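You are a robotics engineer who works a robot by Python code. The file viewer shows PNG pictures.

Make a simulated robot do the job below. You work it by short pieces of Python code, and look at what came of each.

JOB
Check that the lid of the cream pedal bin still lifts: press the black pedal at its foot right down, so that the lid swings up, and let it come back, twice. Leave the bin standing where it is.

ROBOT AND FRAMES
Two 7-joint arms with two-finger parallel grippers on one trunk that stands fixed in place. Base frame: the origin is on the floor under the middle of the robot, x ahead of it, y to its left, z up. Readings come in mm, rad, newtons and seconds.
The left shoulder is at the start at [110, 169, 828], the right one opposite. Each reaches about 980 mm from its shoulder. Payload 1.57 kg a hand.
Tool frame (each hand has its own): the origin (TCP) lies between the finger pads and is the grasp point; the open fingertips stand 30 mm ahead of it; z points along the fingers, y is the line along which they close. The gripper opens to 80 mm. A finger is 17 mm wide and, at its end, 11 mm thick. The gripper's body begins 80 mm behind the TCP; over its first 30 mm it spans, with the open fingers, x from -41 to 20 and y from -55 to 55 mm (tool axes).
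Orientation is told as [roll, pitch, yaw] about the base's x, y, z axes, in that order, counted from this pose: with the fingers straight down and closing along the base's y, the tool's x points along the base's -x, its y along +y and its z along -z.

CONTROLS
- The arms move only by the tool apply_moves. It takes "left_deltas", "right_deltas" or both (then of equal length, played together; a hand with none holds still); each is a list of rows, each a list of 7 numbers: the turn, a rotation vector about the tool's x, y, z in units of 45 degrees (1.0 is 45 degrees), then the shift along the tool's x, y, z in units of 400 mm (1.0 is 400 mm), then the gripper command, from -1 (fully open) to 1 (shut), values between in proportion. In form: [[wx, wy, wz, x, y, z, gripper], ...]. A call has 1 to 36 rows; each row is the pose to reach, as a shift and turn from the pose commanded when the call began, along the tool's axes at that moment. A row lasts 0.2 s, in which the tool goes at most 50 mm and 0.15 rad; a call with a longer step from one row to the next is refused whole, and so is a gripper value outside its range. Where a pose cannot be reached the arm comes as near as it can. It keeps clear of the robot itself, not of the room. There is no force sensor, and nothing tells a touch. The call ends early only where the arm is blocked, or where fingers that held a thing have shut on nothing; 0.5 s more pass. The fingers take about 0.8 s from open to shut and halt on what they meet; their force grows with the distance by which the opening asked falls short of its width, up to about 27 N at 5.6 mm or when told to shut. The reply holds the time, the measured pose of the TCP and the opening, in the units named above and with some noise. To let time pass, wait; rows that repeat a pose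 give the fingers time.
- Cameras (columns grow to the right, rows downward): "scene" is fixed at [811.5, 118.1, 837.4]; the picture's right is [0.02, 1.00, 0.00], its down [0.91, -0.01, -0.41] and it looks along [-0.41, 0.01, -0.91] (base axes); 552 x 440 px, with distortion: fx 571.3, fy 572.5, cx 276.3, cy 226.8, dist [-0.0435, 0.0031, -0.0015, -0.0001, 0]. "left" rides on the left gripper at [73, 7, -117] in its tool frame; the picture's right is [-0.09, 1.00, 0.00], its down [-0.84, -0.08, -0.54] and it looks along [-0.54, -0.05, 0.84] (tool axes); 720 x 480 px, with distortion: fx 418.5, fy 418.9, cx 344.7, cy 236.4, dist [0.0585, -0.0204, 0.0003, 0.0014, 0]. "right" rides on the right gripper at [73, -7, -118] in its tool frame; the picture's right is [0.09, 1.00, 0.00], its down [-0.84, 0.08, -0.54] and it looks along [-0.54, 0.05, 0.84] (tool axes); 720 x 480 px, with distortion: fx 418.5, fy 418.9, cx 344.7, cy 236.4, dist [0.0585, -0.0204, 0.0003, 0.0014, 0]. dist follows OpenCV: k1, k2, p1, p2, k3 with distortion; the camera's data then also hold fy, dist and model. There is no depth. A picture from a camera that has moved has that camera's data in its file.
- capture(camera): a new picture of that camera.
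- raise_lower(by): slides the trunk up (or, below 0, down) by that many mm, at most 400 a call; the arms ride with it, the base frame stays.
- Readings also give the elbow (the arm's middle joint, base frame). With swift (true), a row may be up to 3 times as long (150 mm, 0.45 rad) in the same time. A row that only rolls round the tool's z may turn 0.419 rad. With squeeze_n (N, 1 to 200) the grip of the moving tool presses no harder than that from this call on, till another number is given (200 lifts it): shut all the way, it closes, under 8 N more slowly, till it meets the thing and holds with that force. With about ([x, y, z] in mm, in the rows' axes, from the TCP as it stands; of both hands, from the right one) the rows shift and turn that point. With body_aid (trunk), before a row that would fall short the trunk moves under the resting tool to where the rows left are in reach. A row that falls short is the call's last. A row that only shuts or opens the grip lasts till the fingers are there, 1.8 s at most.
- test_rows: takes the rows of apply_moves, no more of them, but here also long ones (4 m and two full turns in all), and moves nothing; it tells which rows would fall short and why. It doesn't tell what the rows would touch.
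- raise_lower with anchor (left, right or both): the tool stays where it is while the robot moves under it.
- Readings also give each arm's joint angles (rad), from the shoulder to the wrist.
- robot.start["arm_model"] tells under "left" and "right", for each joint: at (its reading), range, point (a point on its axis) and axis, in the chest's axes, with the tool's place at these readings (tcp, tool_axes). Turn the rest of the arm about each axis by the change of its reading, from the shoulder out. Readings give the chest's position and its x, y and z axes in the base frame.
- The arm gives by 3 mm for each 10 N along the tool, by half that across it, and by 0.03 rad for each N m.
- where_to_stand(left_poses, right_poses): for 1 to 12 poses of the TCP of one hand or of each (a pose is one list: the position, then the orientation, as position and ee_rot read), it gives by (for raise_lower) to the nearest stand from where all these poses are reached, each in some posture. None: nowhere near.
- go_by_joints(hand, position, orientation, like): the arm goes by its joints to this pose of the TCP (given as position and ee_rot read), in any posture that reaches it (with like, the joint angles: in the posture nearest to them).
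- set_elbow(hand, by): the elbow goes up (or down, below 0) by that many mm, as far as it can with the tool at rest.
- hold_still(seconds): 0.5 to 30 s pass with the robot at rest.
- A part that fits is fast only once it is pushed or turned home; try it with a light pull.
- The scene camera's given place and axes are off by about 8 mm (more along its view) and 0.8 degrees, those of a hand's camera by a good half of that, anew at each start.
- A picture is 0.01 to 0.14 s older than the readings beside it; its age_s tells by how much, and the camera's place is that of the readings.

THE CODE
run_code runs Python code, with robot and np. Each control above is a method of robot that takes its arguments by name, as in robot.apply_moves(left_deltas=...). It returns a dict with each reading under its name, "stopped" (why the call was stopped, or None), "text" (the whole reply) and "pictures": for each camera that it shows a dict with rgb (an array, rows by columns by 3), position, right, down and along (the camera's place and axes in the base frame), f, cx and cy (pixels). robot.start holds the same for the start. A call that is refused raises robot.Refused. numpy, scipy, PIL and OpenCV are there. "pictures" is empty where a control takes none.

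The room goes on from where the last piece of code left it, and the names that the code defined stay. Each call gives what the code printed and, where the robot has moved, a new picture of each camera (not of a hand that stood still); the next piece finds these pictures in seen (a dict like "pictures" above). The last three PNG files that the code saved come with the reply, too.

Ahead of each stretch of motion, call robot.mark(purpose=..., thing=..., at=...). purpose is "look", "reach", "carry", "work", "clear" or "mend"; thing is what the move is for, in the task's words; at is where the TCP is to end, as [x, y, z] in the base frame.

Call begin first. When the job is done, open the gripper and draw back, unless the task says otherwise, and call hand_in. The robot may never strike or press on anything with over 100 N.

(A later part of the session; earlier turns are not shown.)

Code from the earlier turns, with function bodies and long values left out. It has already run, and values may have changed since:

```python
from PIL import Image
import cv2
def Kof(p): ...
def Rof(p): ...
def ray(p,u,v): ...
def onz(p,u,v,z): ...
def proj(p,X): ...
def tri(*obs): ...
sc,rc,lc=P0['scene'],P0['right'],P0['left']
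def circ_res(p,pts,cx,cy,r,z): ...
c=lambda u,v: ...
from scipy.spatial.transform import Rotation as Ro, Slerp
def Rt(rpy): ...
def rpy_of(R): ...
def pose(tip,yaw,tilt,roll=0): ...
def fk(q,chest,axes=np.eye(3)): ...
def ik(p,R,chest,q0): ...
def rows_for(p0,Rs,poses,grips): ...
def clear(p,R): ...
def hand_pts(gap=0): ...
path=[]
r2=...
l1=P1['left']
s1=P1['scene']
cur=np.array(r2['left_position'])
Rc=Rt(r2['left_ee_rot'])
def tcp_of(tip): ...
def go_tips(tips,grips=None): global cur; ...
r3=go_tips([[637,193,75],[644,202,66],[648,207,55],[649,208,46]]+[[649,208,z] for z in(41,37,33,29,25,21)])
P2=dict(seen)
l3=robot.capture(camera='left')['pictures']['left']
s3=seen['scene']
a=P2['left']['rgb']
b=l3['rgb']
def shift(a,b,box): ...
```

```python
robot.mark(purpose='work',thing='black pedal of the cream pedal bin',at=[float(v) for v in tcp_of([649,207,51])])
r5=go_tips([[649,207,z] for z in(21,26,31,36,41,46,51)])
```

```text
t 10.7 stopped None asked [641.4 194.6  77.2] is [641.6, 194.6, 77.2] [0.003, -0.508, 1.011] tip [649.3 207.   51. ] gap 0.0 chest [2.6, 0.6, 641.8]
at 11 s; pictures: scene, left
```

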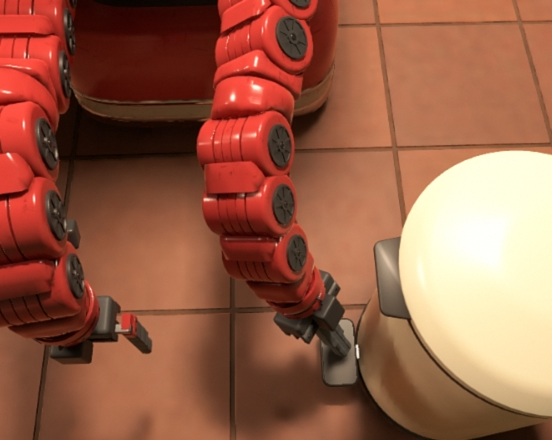

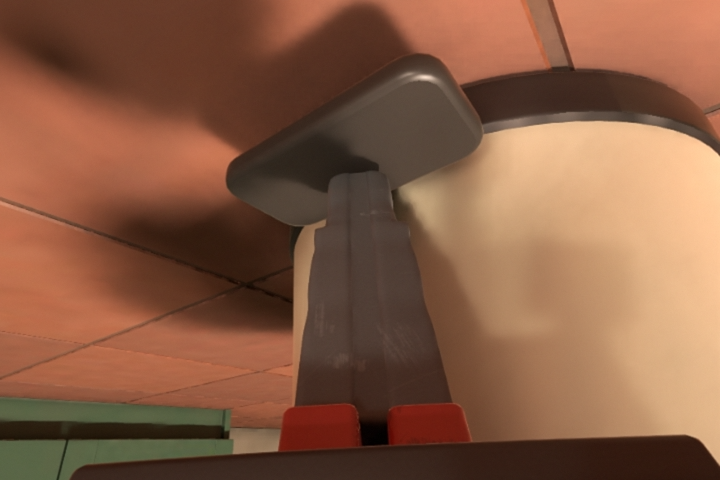

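```python
P4=dict(seen)
for n,bx in dict(pedal=(316,368,358,396),lip=(368,232,415,325),lid=(410,160,470,215)).items(): print('scene',n,shift(s1['rgb'],P4['scene']['rgb'],bx))
b2=P4['left']['rgb']
for n,bx in dict(pedal=(385,60,445,90),pedal2=(215,160,260,205),tip=(320,165,400,240)).items(): print(n,shift(b,b2,bx))
print(tri((l1,399,80),(P4['left'],425,77)),tri((l1,242,163),(P4['left'],226,180)),tri((l1,447,122),(P4['left'],483,131)))
Image.fromarray(np.vstack([b[20:270,180:620],b2[20:270,180:620]])).resize((1100,1250),Image.BICUBIC).save('cmp.png')
Image.fromarray(np.hstack([s1['rgb'][210:410,300:440],P4['scene']['rgb'][210:410,300:440]])).resize((1400,1000),Image.BICUBIC).save('cmp2.png')
```

```text
scene pedal (array([0.8, 0.2]), 0.91)
scene lip (array([0., 0.]), 1.0)
scene lid (array([0., 0.]), 1.0)
pedal (array([2.4, 0.8]), 0.94)
pedal2 (array([ 4.8, -0.6]), 0.62)
tip (array([-0.2, -0.4]), 0.83)
(array([604.5, 192.4,  33.7]), [0.5, 0.5]) (array([663. , 161.8,  65.1]), [0.2, 0.2]) (array([595.3, 214. ,  46.9]), [0.7, 0.7])
at 11 s; pictures: cmp.png, cmp2.png
```

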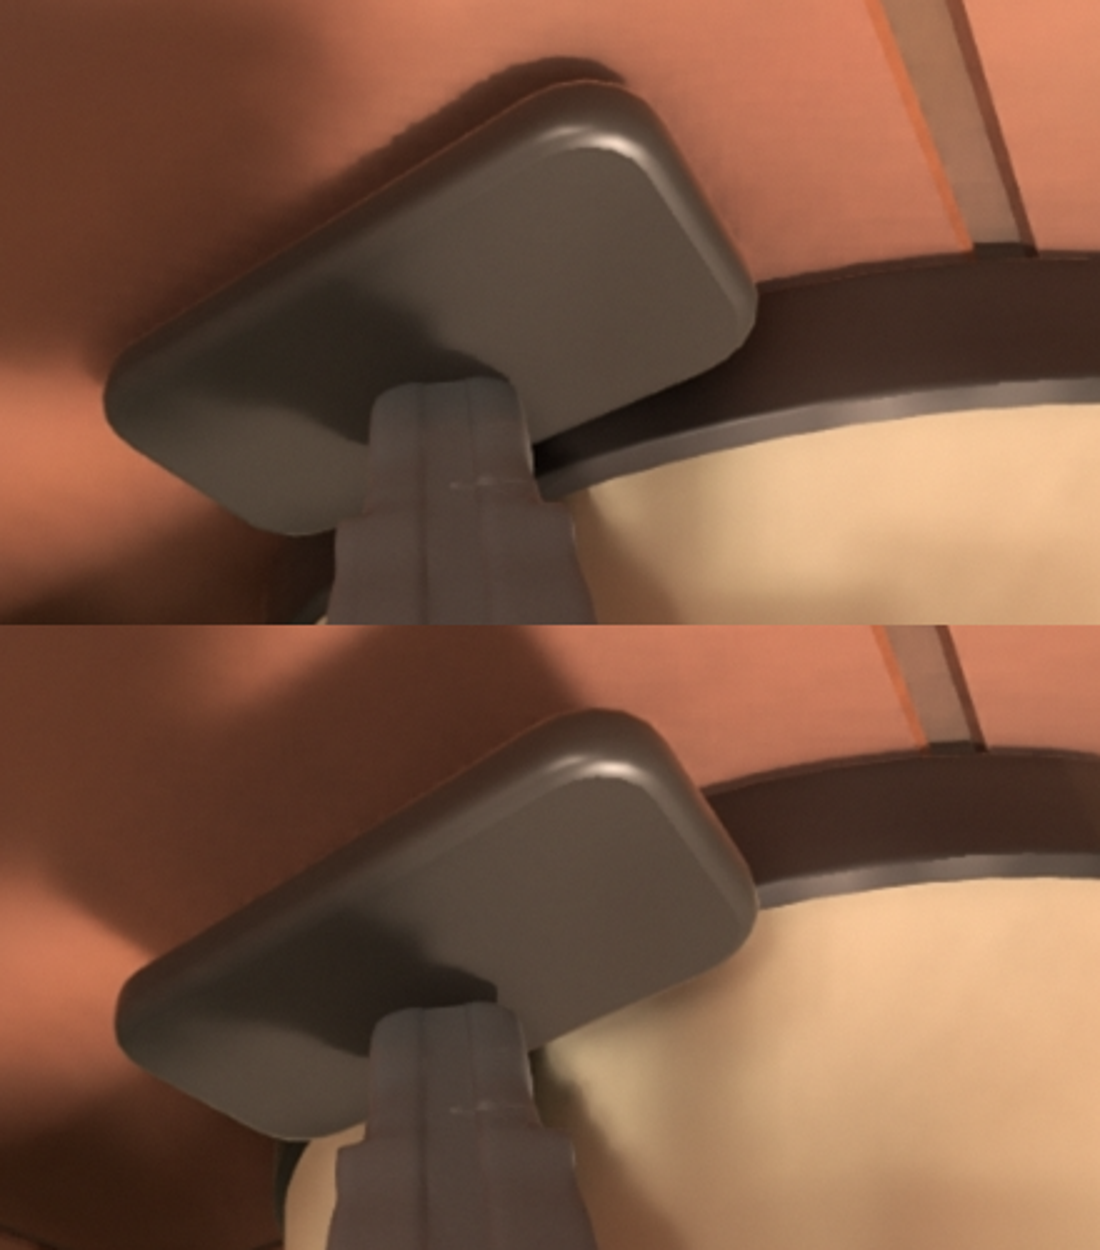

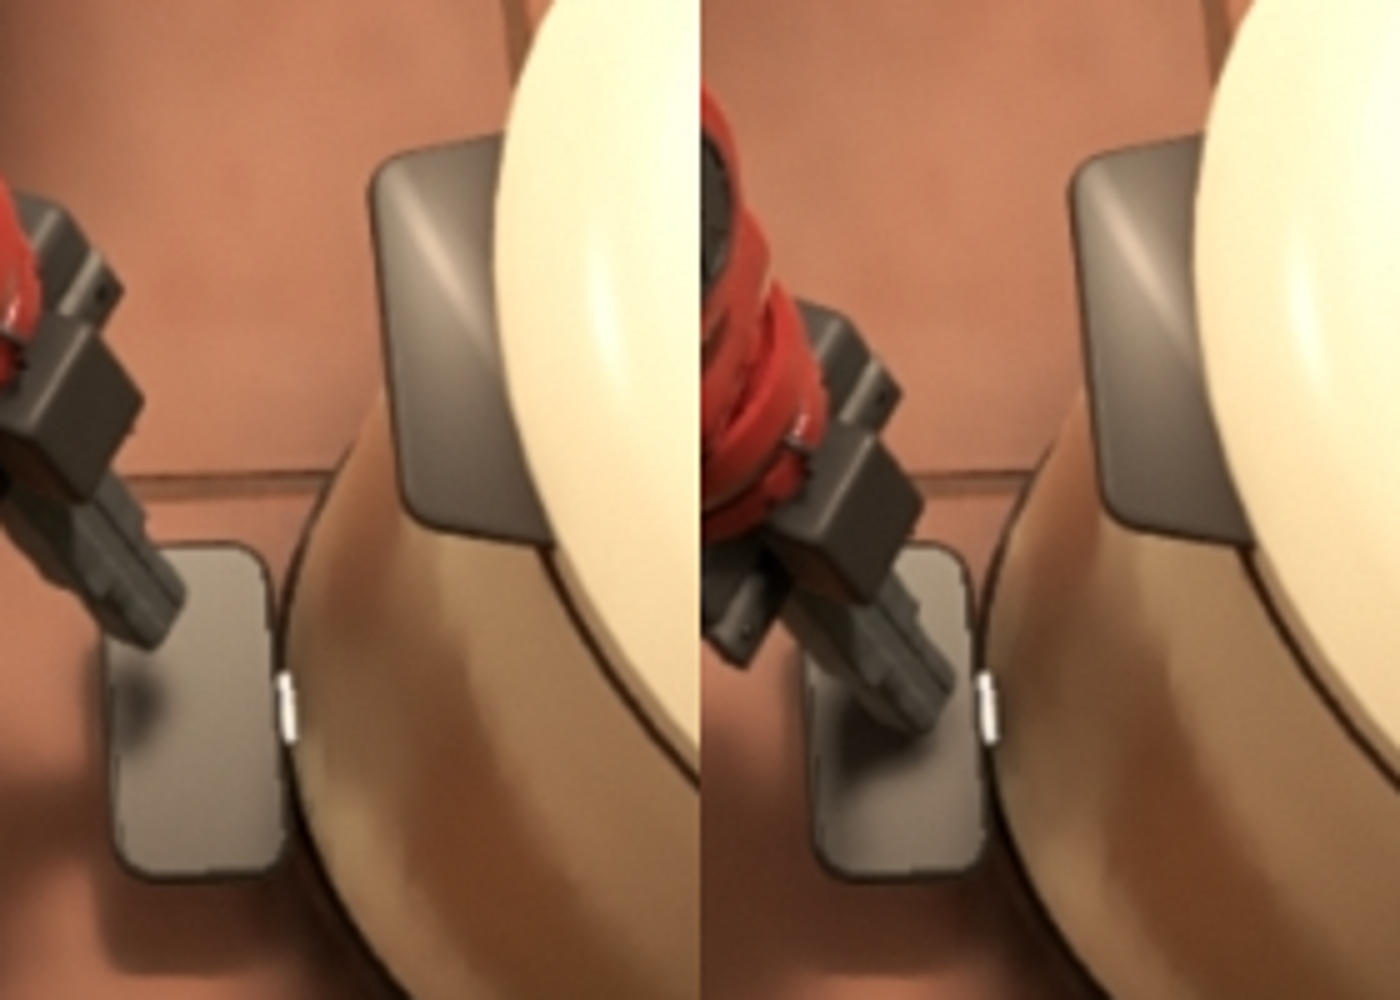

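```python
robot.mark(purpose='work',thing='black pedal of the cream pedal bin',at=[float(v) for v in tcp_of([649,207,16])])
r6=go_tips([[649,207,z] for z in(46,41,36,31,26,22,19,16)])
```

```text
t 12.6 stopped None asked [641.4 194.6  42.2] is [642.8, 196.2, 47.5] [0.01, -0.511, 1.011] tip [650.3 208.8  21.3] gap 0.0 chest [1.1, -1.1, 641.7]
at 13 s; pictures: scene, left
```

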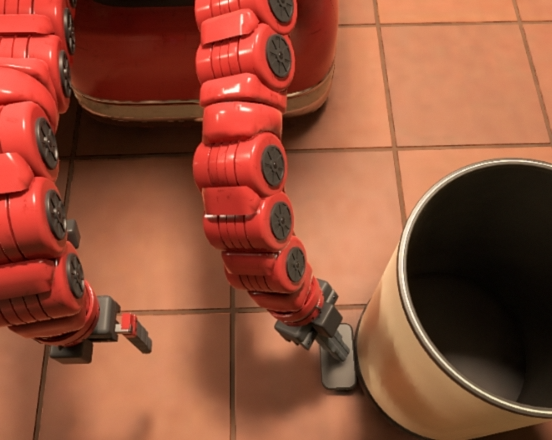

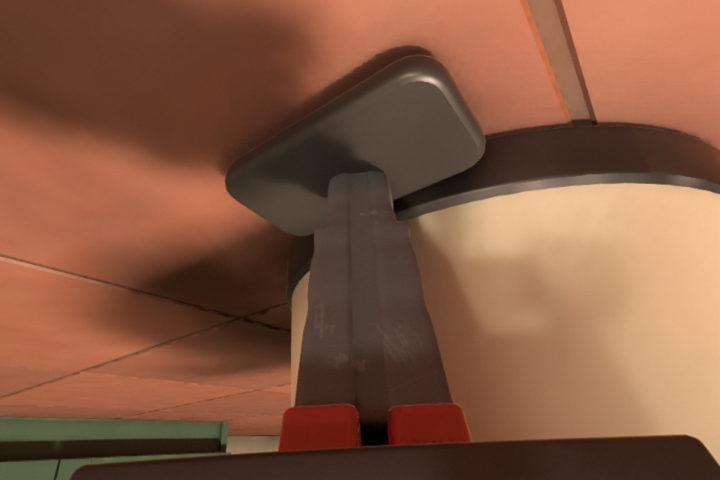

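```python
tips=[[649,207,z] for z in(21,26,31,36,41,46,53)]+[[646,202,68],[638,188,92],[626,168,120],[613,147,147],[603,131,168],[598,123,178]]
grips=[1]*9+[.3,-.4,-1,-1]
robot.mark(purpose='clear',thing='black pedal of the cream pedal bin',at=[float(v) for v in tcp_of(tips[-1])])
r7=go_tips(tips,grips)
sf=robot.capture(camera='scene')['pictures']['scene']
for n,bx in dict(pedal=(316,312,362,392),lip=(368,232,415,325),lid=(410,160,470,215),foot=(355,380,420,425)).items(): print('scene',n,shift(sc['rgb'],sf['rgb'],bx))
```

```text
t 14.9 stopped stopped in row 10 (left hand): the arm was blocked (arm near the robot's body); the commanded pose is now the measured one asked [590.4 110.6 204.2] is [641.8, 189.8, 92.1] [0.007, -0.506, 1.014] tip [649.3 202.3  65.9] gap 28.0 chest [1.7, -0.2, 642.5]
scene pedal (array([0.2, 0.8]), 0.46)
scene lip (array([-0.2, -0.2]), 0.95)
scene lid (array([-0.4,  0.6]), 0.98)
scene foot (array([0.2, 0.4]), 0.93)
at 15 s; pictures: scene, left
```

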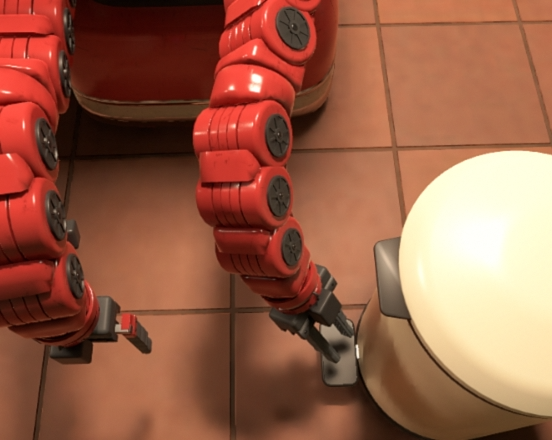

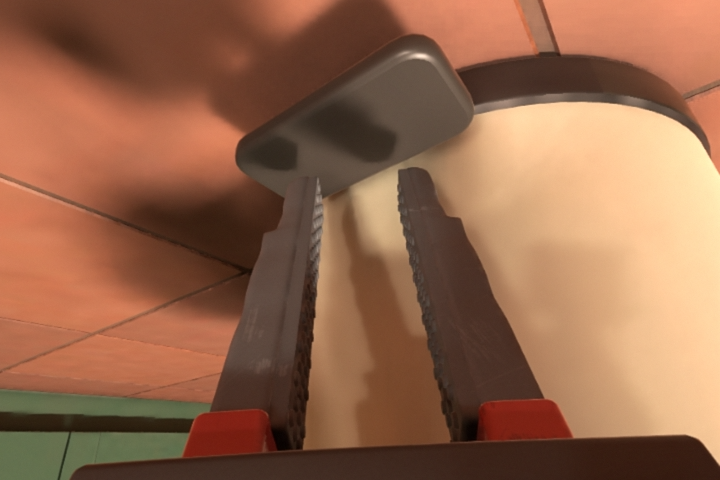

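```python
print(r7['text'])
for r in(r3,r5,r6):print(r['left_joint angles'],r['left_elbow'])
cur=np.array(r7['left_position']);Rc=Rt(r7['left_ee_rot'])
HP=hand_pts(28)
print([clear(cur+[0,0,dz],Rc) for dz in(0,50,100,130)])
for d in([-50,-80,110],[0,-80,80],[0,-60,30],[20,-60,80],[0,0,80],[-30,-30,100]):
    ps=[(cur+np.array(d)*s,Rc) for s in np.linspace(.2,1,5)]
    print(d,robot.test_rows(left_deltas=rows_for(cur,Rc,ps,[.3]*5))['text'])
```

```text
t: 14.9
left_position: [641.8, 189.8, 92.1]
left_ee_rot: [0.007, -0.506, 1.014]
left_finger_gap: 28.0
left_joint angles: [-1.096, 0.176, 0.527, 0.131, 0.363, -0.438, 1.344]
left_elbow: [390.7, 114.0, 363.8]
right_position: [659.1, -89.3, 174.3]
right_ee_rot: [0.001, 0.002, -0.001]
right_finger_gap: 79.8
right_joint angles: [-0.309, 0.316, 0.126, 0.236, 0.155, -0.634, 0.154]
right_elbow: [463.2, -119.3, 420.4]
left joints allow a turn about the tool's z of: [4.363, 0.0]
trunk travel left (down, up): [-42.0, 848.0]
chest position: [1.7, -0.2, 642.5]
chest axes: [[1.0, 0.0, -0.0032], [0.0, 1.0, 0.0], [0.0032, 0.0, 1.0]]
stopped in row 10 (left hand): the arm was blocked (arm near the robot's body); the commanded pose is now the measured one
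[-0.932, 0.243, 0.41, 0.065, 0.087, -0.356, 1.319] [402.2, 94.1, 352.2]
[-1.044, 0.194, 0.49, 0.115, 0.283, -0.414, 1.325] [394.1, 112.3, 359.8]
[-0.925, 0.253, 0.403, 0.052, 0.058, -0.346, 1.323] [404.1, 91.8, 354.6]
[(7, 69), (7, 48), (7, 25), (7, 14)]
[-50, -80, 110] every row is in reach
[0, -80, 80] every row is in reach
[0, -60, 30] every row is in reach
[20, -60, 80] every row is in reach
[0, 0, 80] every row is in reach
[-30, -30, 100] every row is in reach
at 15 s; pictures: scene
```

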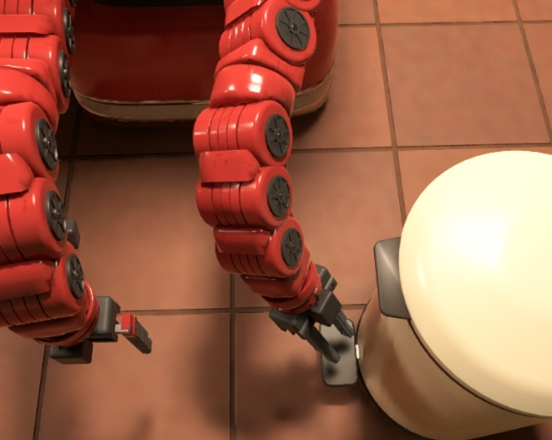

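```python
pE,RE=path[7]
print(pE.round(0),rpy_of(RE).round(2))
robot.mark(purpose='clear',thing='black pedal of the cream pedal bin',at=[float(v) for v in pE])
r8=robot.raise_lower(by=100);print(r8['text'])
cur=np.array(r8['left_position']);Rc=Rt(r8['left_ee_rot'])
sl=Slerp([0,1],Ro.from_matrix([Rc,RE]));pm=np.array([620,160,210.])
ss=[.12,.3,.5,.7,.88,1];ps=[((1-s)**2*cur+2*s*(1-s)*pm+s*s*pE,sl(s).as_matrix()) for s in ss]
gr=[.3,.3,.3,-.2,-.7,-1];cl=[]
for a,g in zip(ps,gr):
    HP=hand_pts(40*(1-g));cl.append(clear(*a))
rows=rows_for(cur,Rc,ps,gr);t=robot.test_rows(left_deltas=rows)['text'];print(cl,t)
if r8['stopped'] is None and 'every row' in t and min(min(a) for a in cl)>8:
    r9=robot.apply_moves(left_deltas=rows);print(r9['text'])
sf=robot.capture(camera='scene')['pictures']['scene']
for n,bx in dict(pedal=(316,312,362,392),lip=(368,232,415,325),lid=(410,160,470,215),foot=(355,380,420,425)).items(): print('scene',n,shift(sc['rgb'],sf['rgb'],bx))
```

```text
[532. 179. 262.] [ 0.06 -0.36  0.69]
t: 16.7
left_position: [640.3, 189.2, 191.7]
left_ee_rot: [0.003, -0.508, 1.01]
left_finger_gap: 28.0
left_joint angles: [-1.101, 0.173, 0.529, 0.133, 0.367, -0.438, 1.349]
left_elbow: [388.4, 113.8, 463.4]
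right_position: [657.7, -89.4, 272.8]
right_ee_rot: [0.0, 0.003, 0.001]
right_finger_gap: 79.8
right_joint angles: [-0.337, 0.314, 0.148, 0.232, 0.18, -0.63, 0.154]
right_elbow: [465.9, -121.0, 516.3]
trunk travel left (down, up): [-142.0, 748.0]
chest position: [1.9, -0.2, 742.4]
chest axes: [[1.0, 0.0, -0.0031], [0.0, 1.0, 0.0], [0.0031, 0.0, 1.0]]
[(14, 29), (23, 29), (31, 30), (37, 40), (46, 52), (56, 62)] every row is in reach
t: 19.2
left_position: [533.3, 180.0, 264.1]
left_ee_rot: [0.06, -0.362, 0.695]
left_finger_gap: 79.8
left_joint angles: [-0.401, 0.058, 0.525, 0.511, 0.777, -0.66, 1.395]
left_elbow: [330.7, 240.3, 479.9]
right_position: [659.0, -88.2, 273.7]
right_ee_rot: [0.0, 0.001, 0.001]
right_finger_gap: 79.8
right_joint angles: [-0.326, 0.314, 0.14, 0.234, 0.171, -0.63, 0.154]
right_elbow: [465.8, -118.6, 520.9]
left joints allow a turn about the tool's z of: [4.363, -1.571]
trunk travel left (down, up): [-142.0, 748.0]
chest position: [2.2, 0.1, 745.3]
chest axes: [[1.0, 0.0, -0.0028], [0.0, 1.0, -0.0003], [0.0028, 0.0003, 1.0]]
scene pedal (array([0. , 0.2]), 0.89)
scene lip (array([0. , 0.2]), 0.97)
scene lid (array([-0.6,  1. ]), 0.97)
scene foot (array([0., 0.]), 1.0)
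at 19 s; pictures: scene, right, left
```

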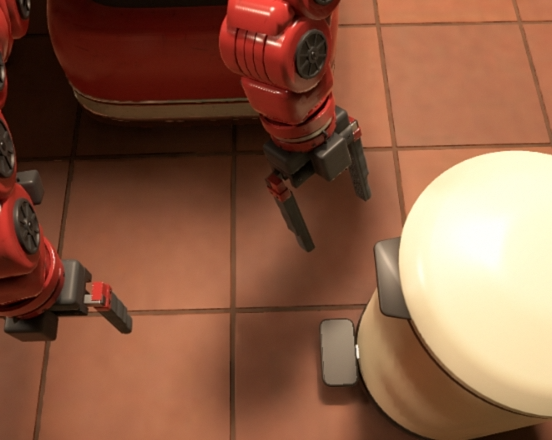

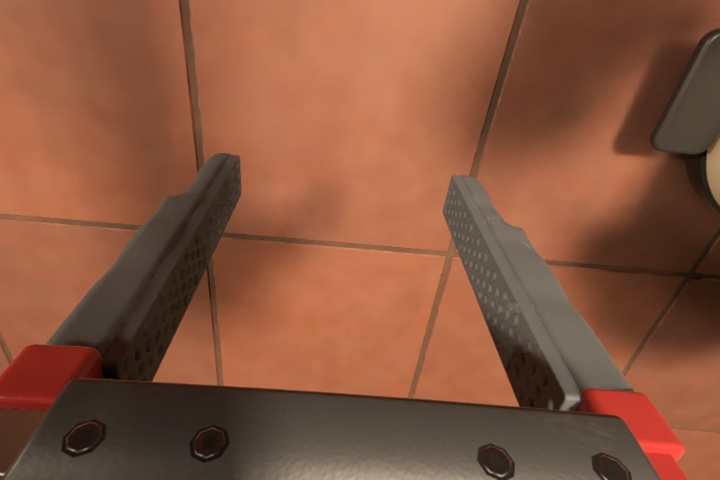

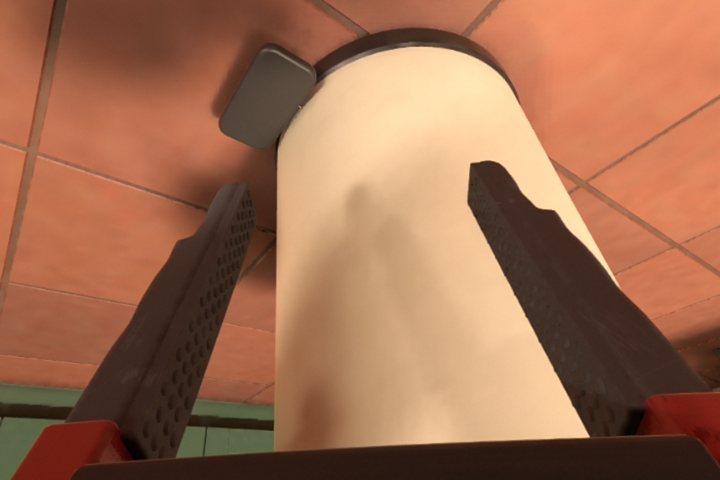

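Request:
hand_in()

```text
Handed in.
```

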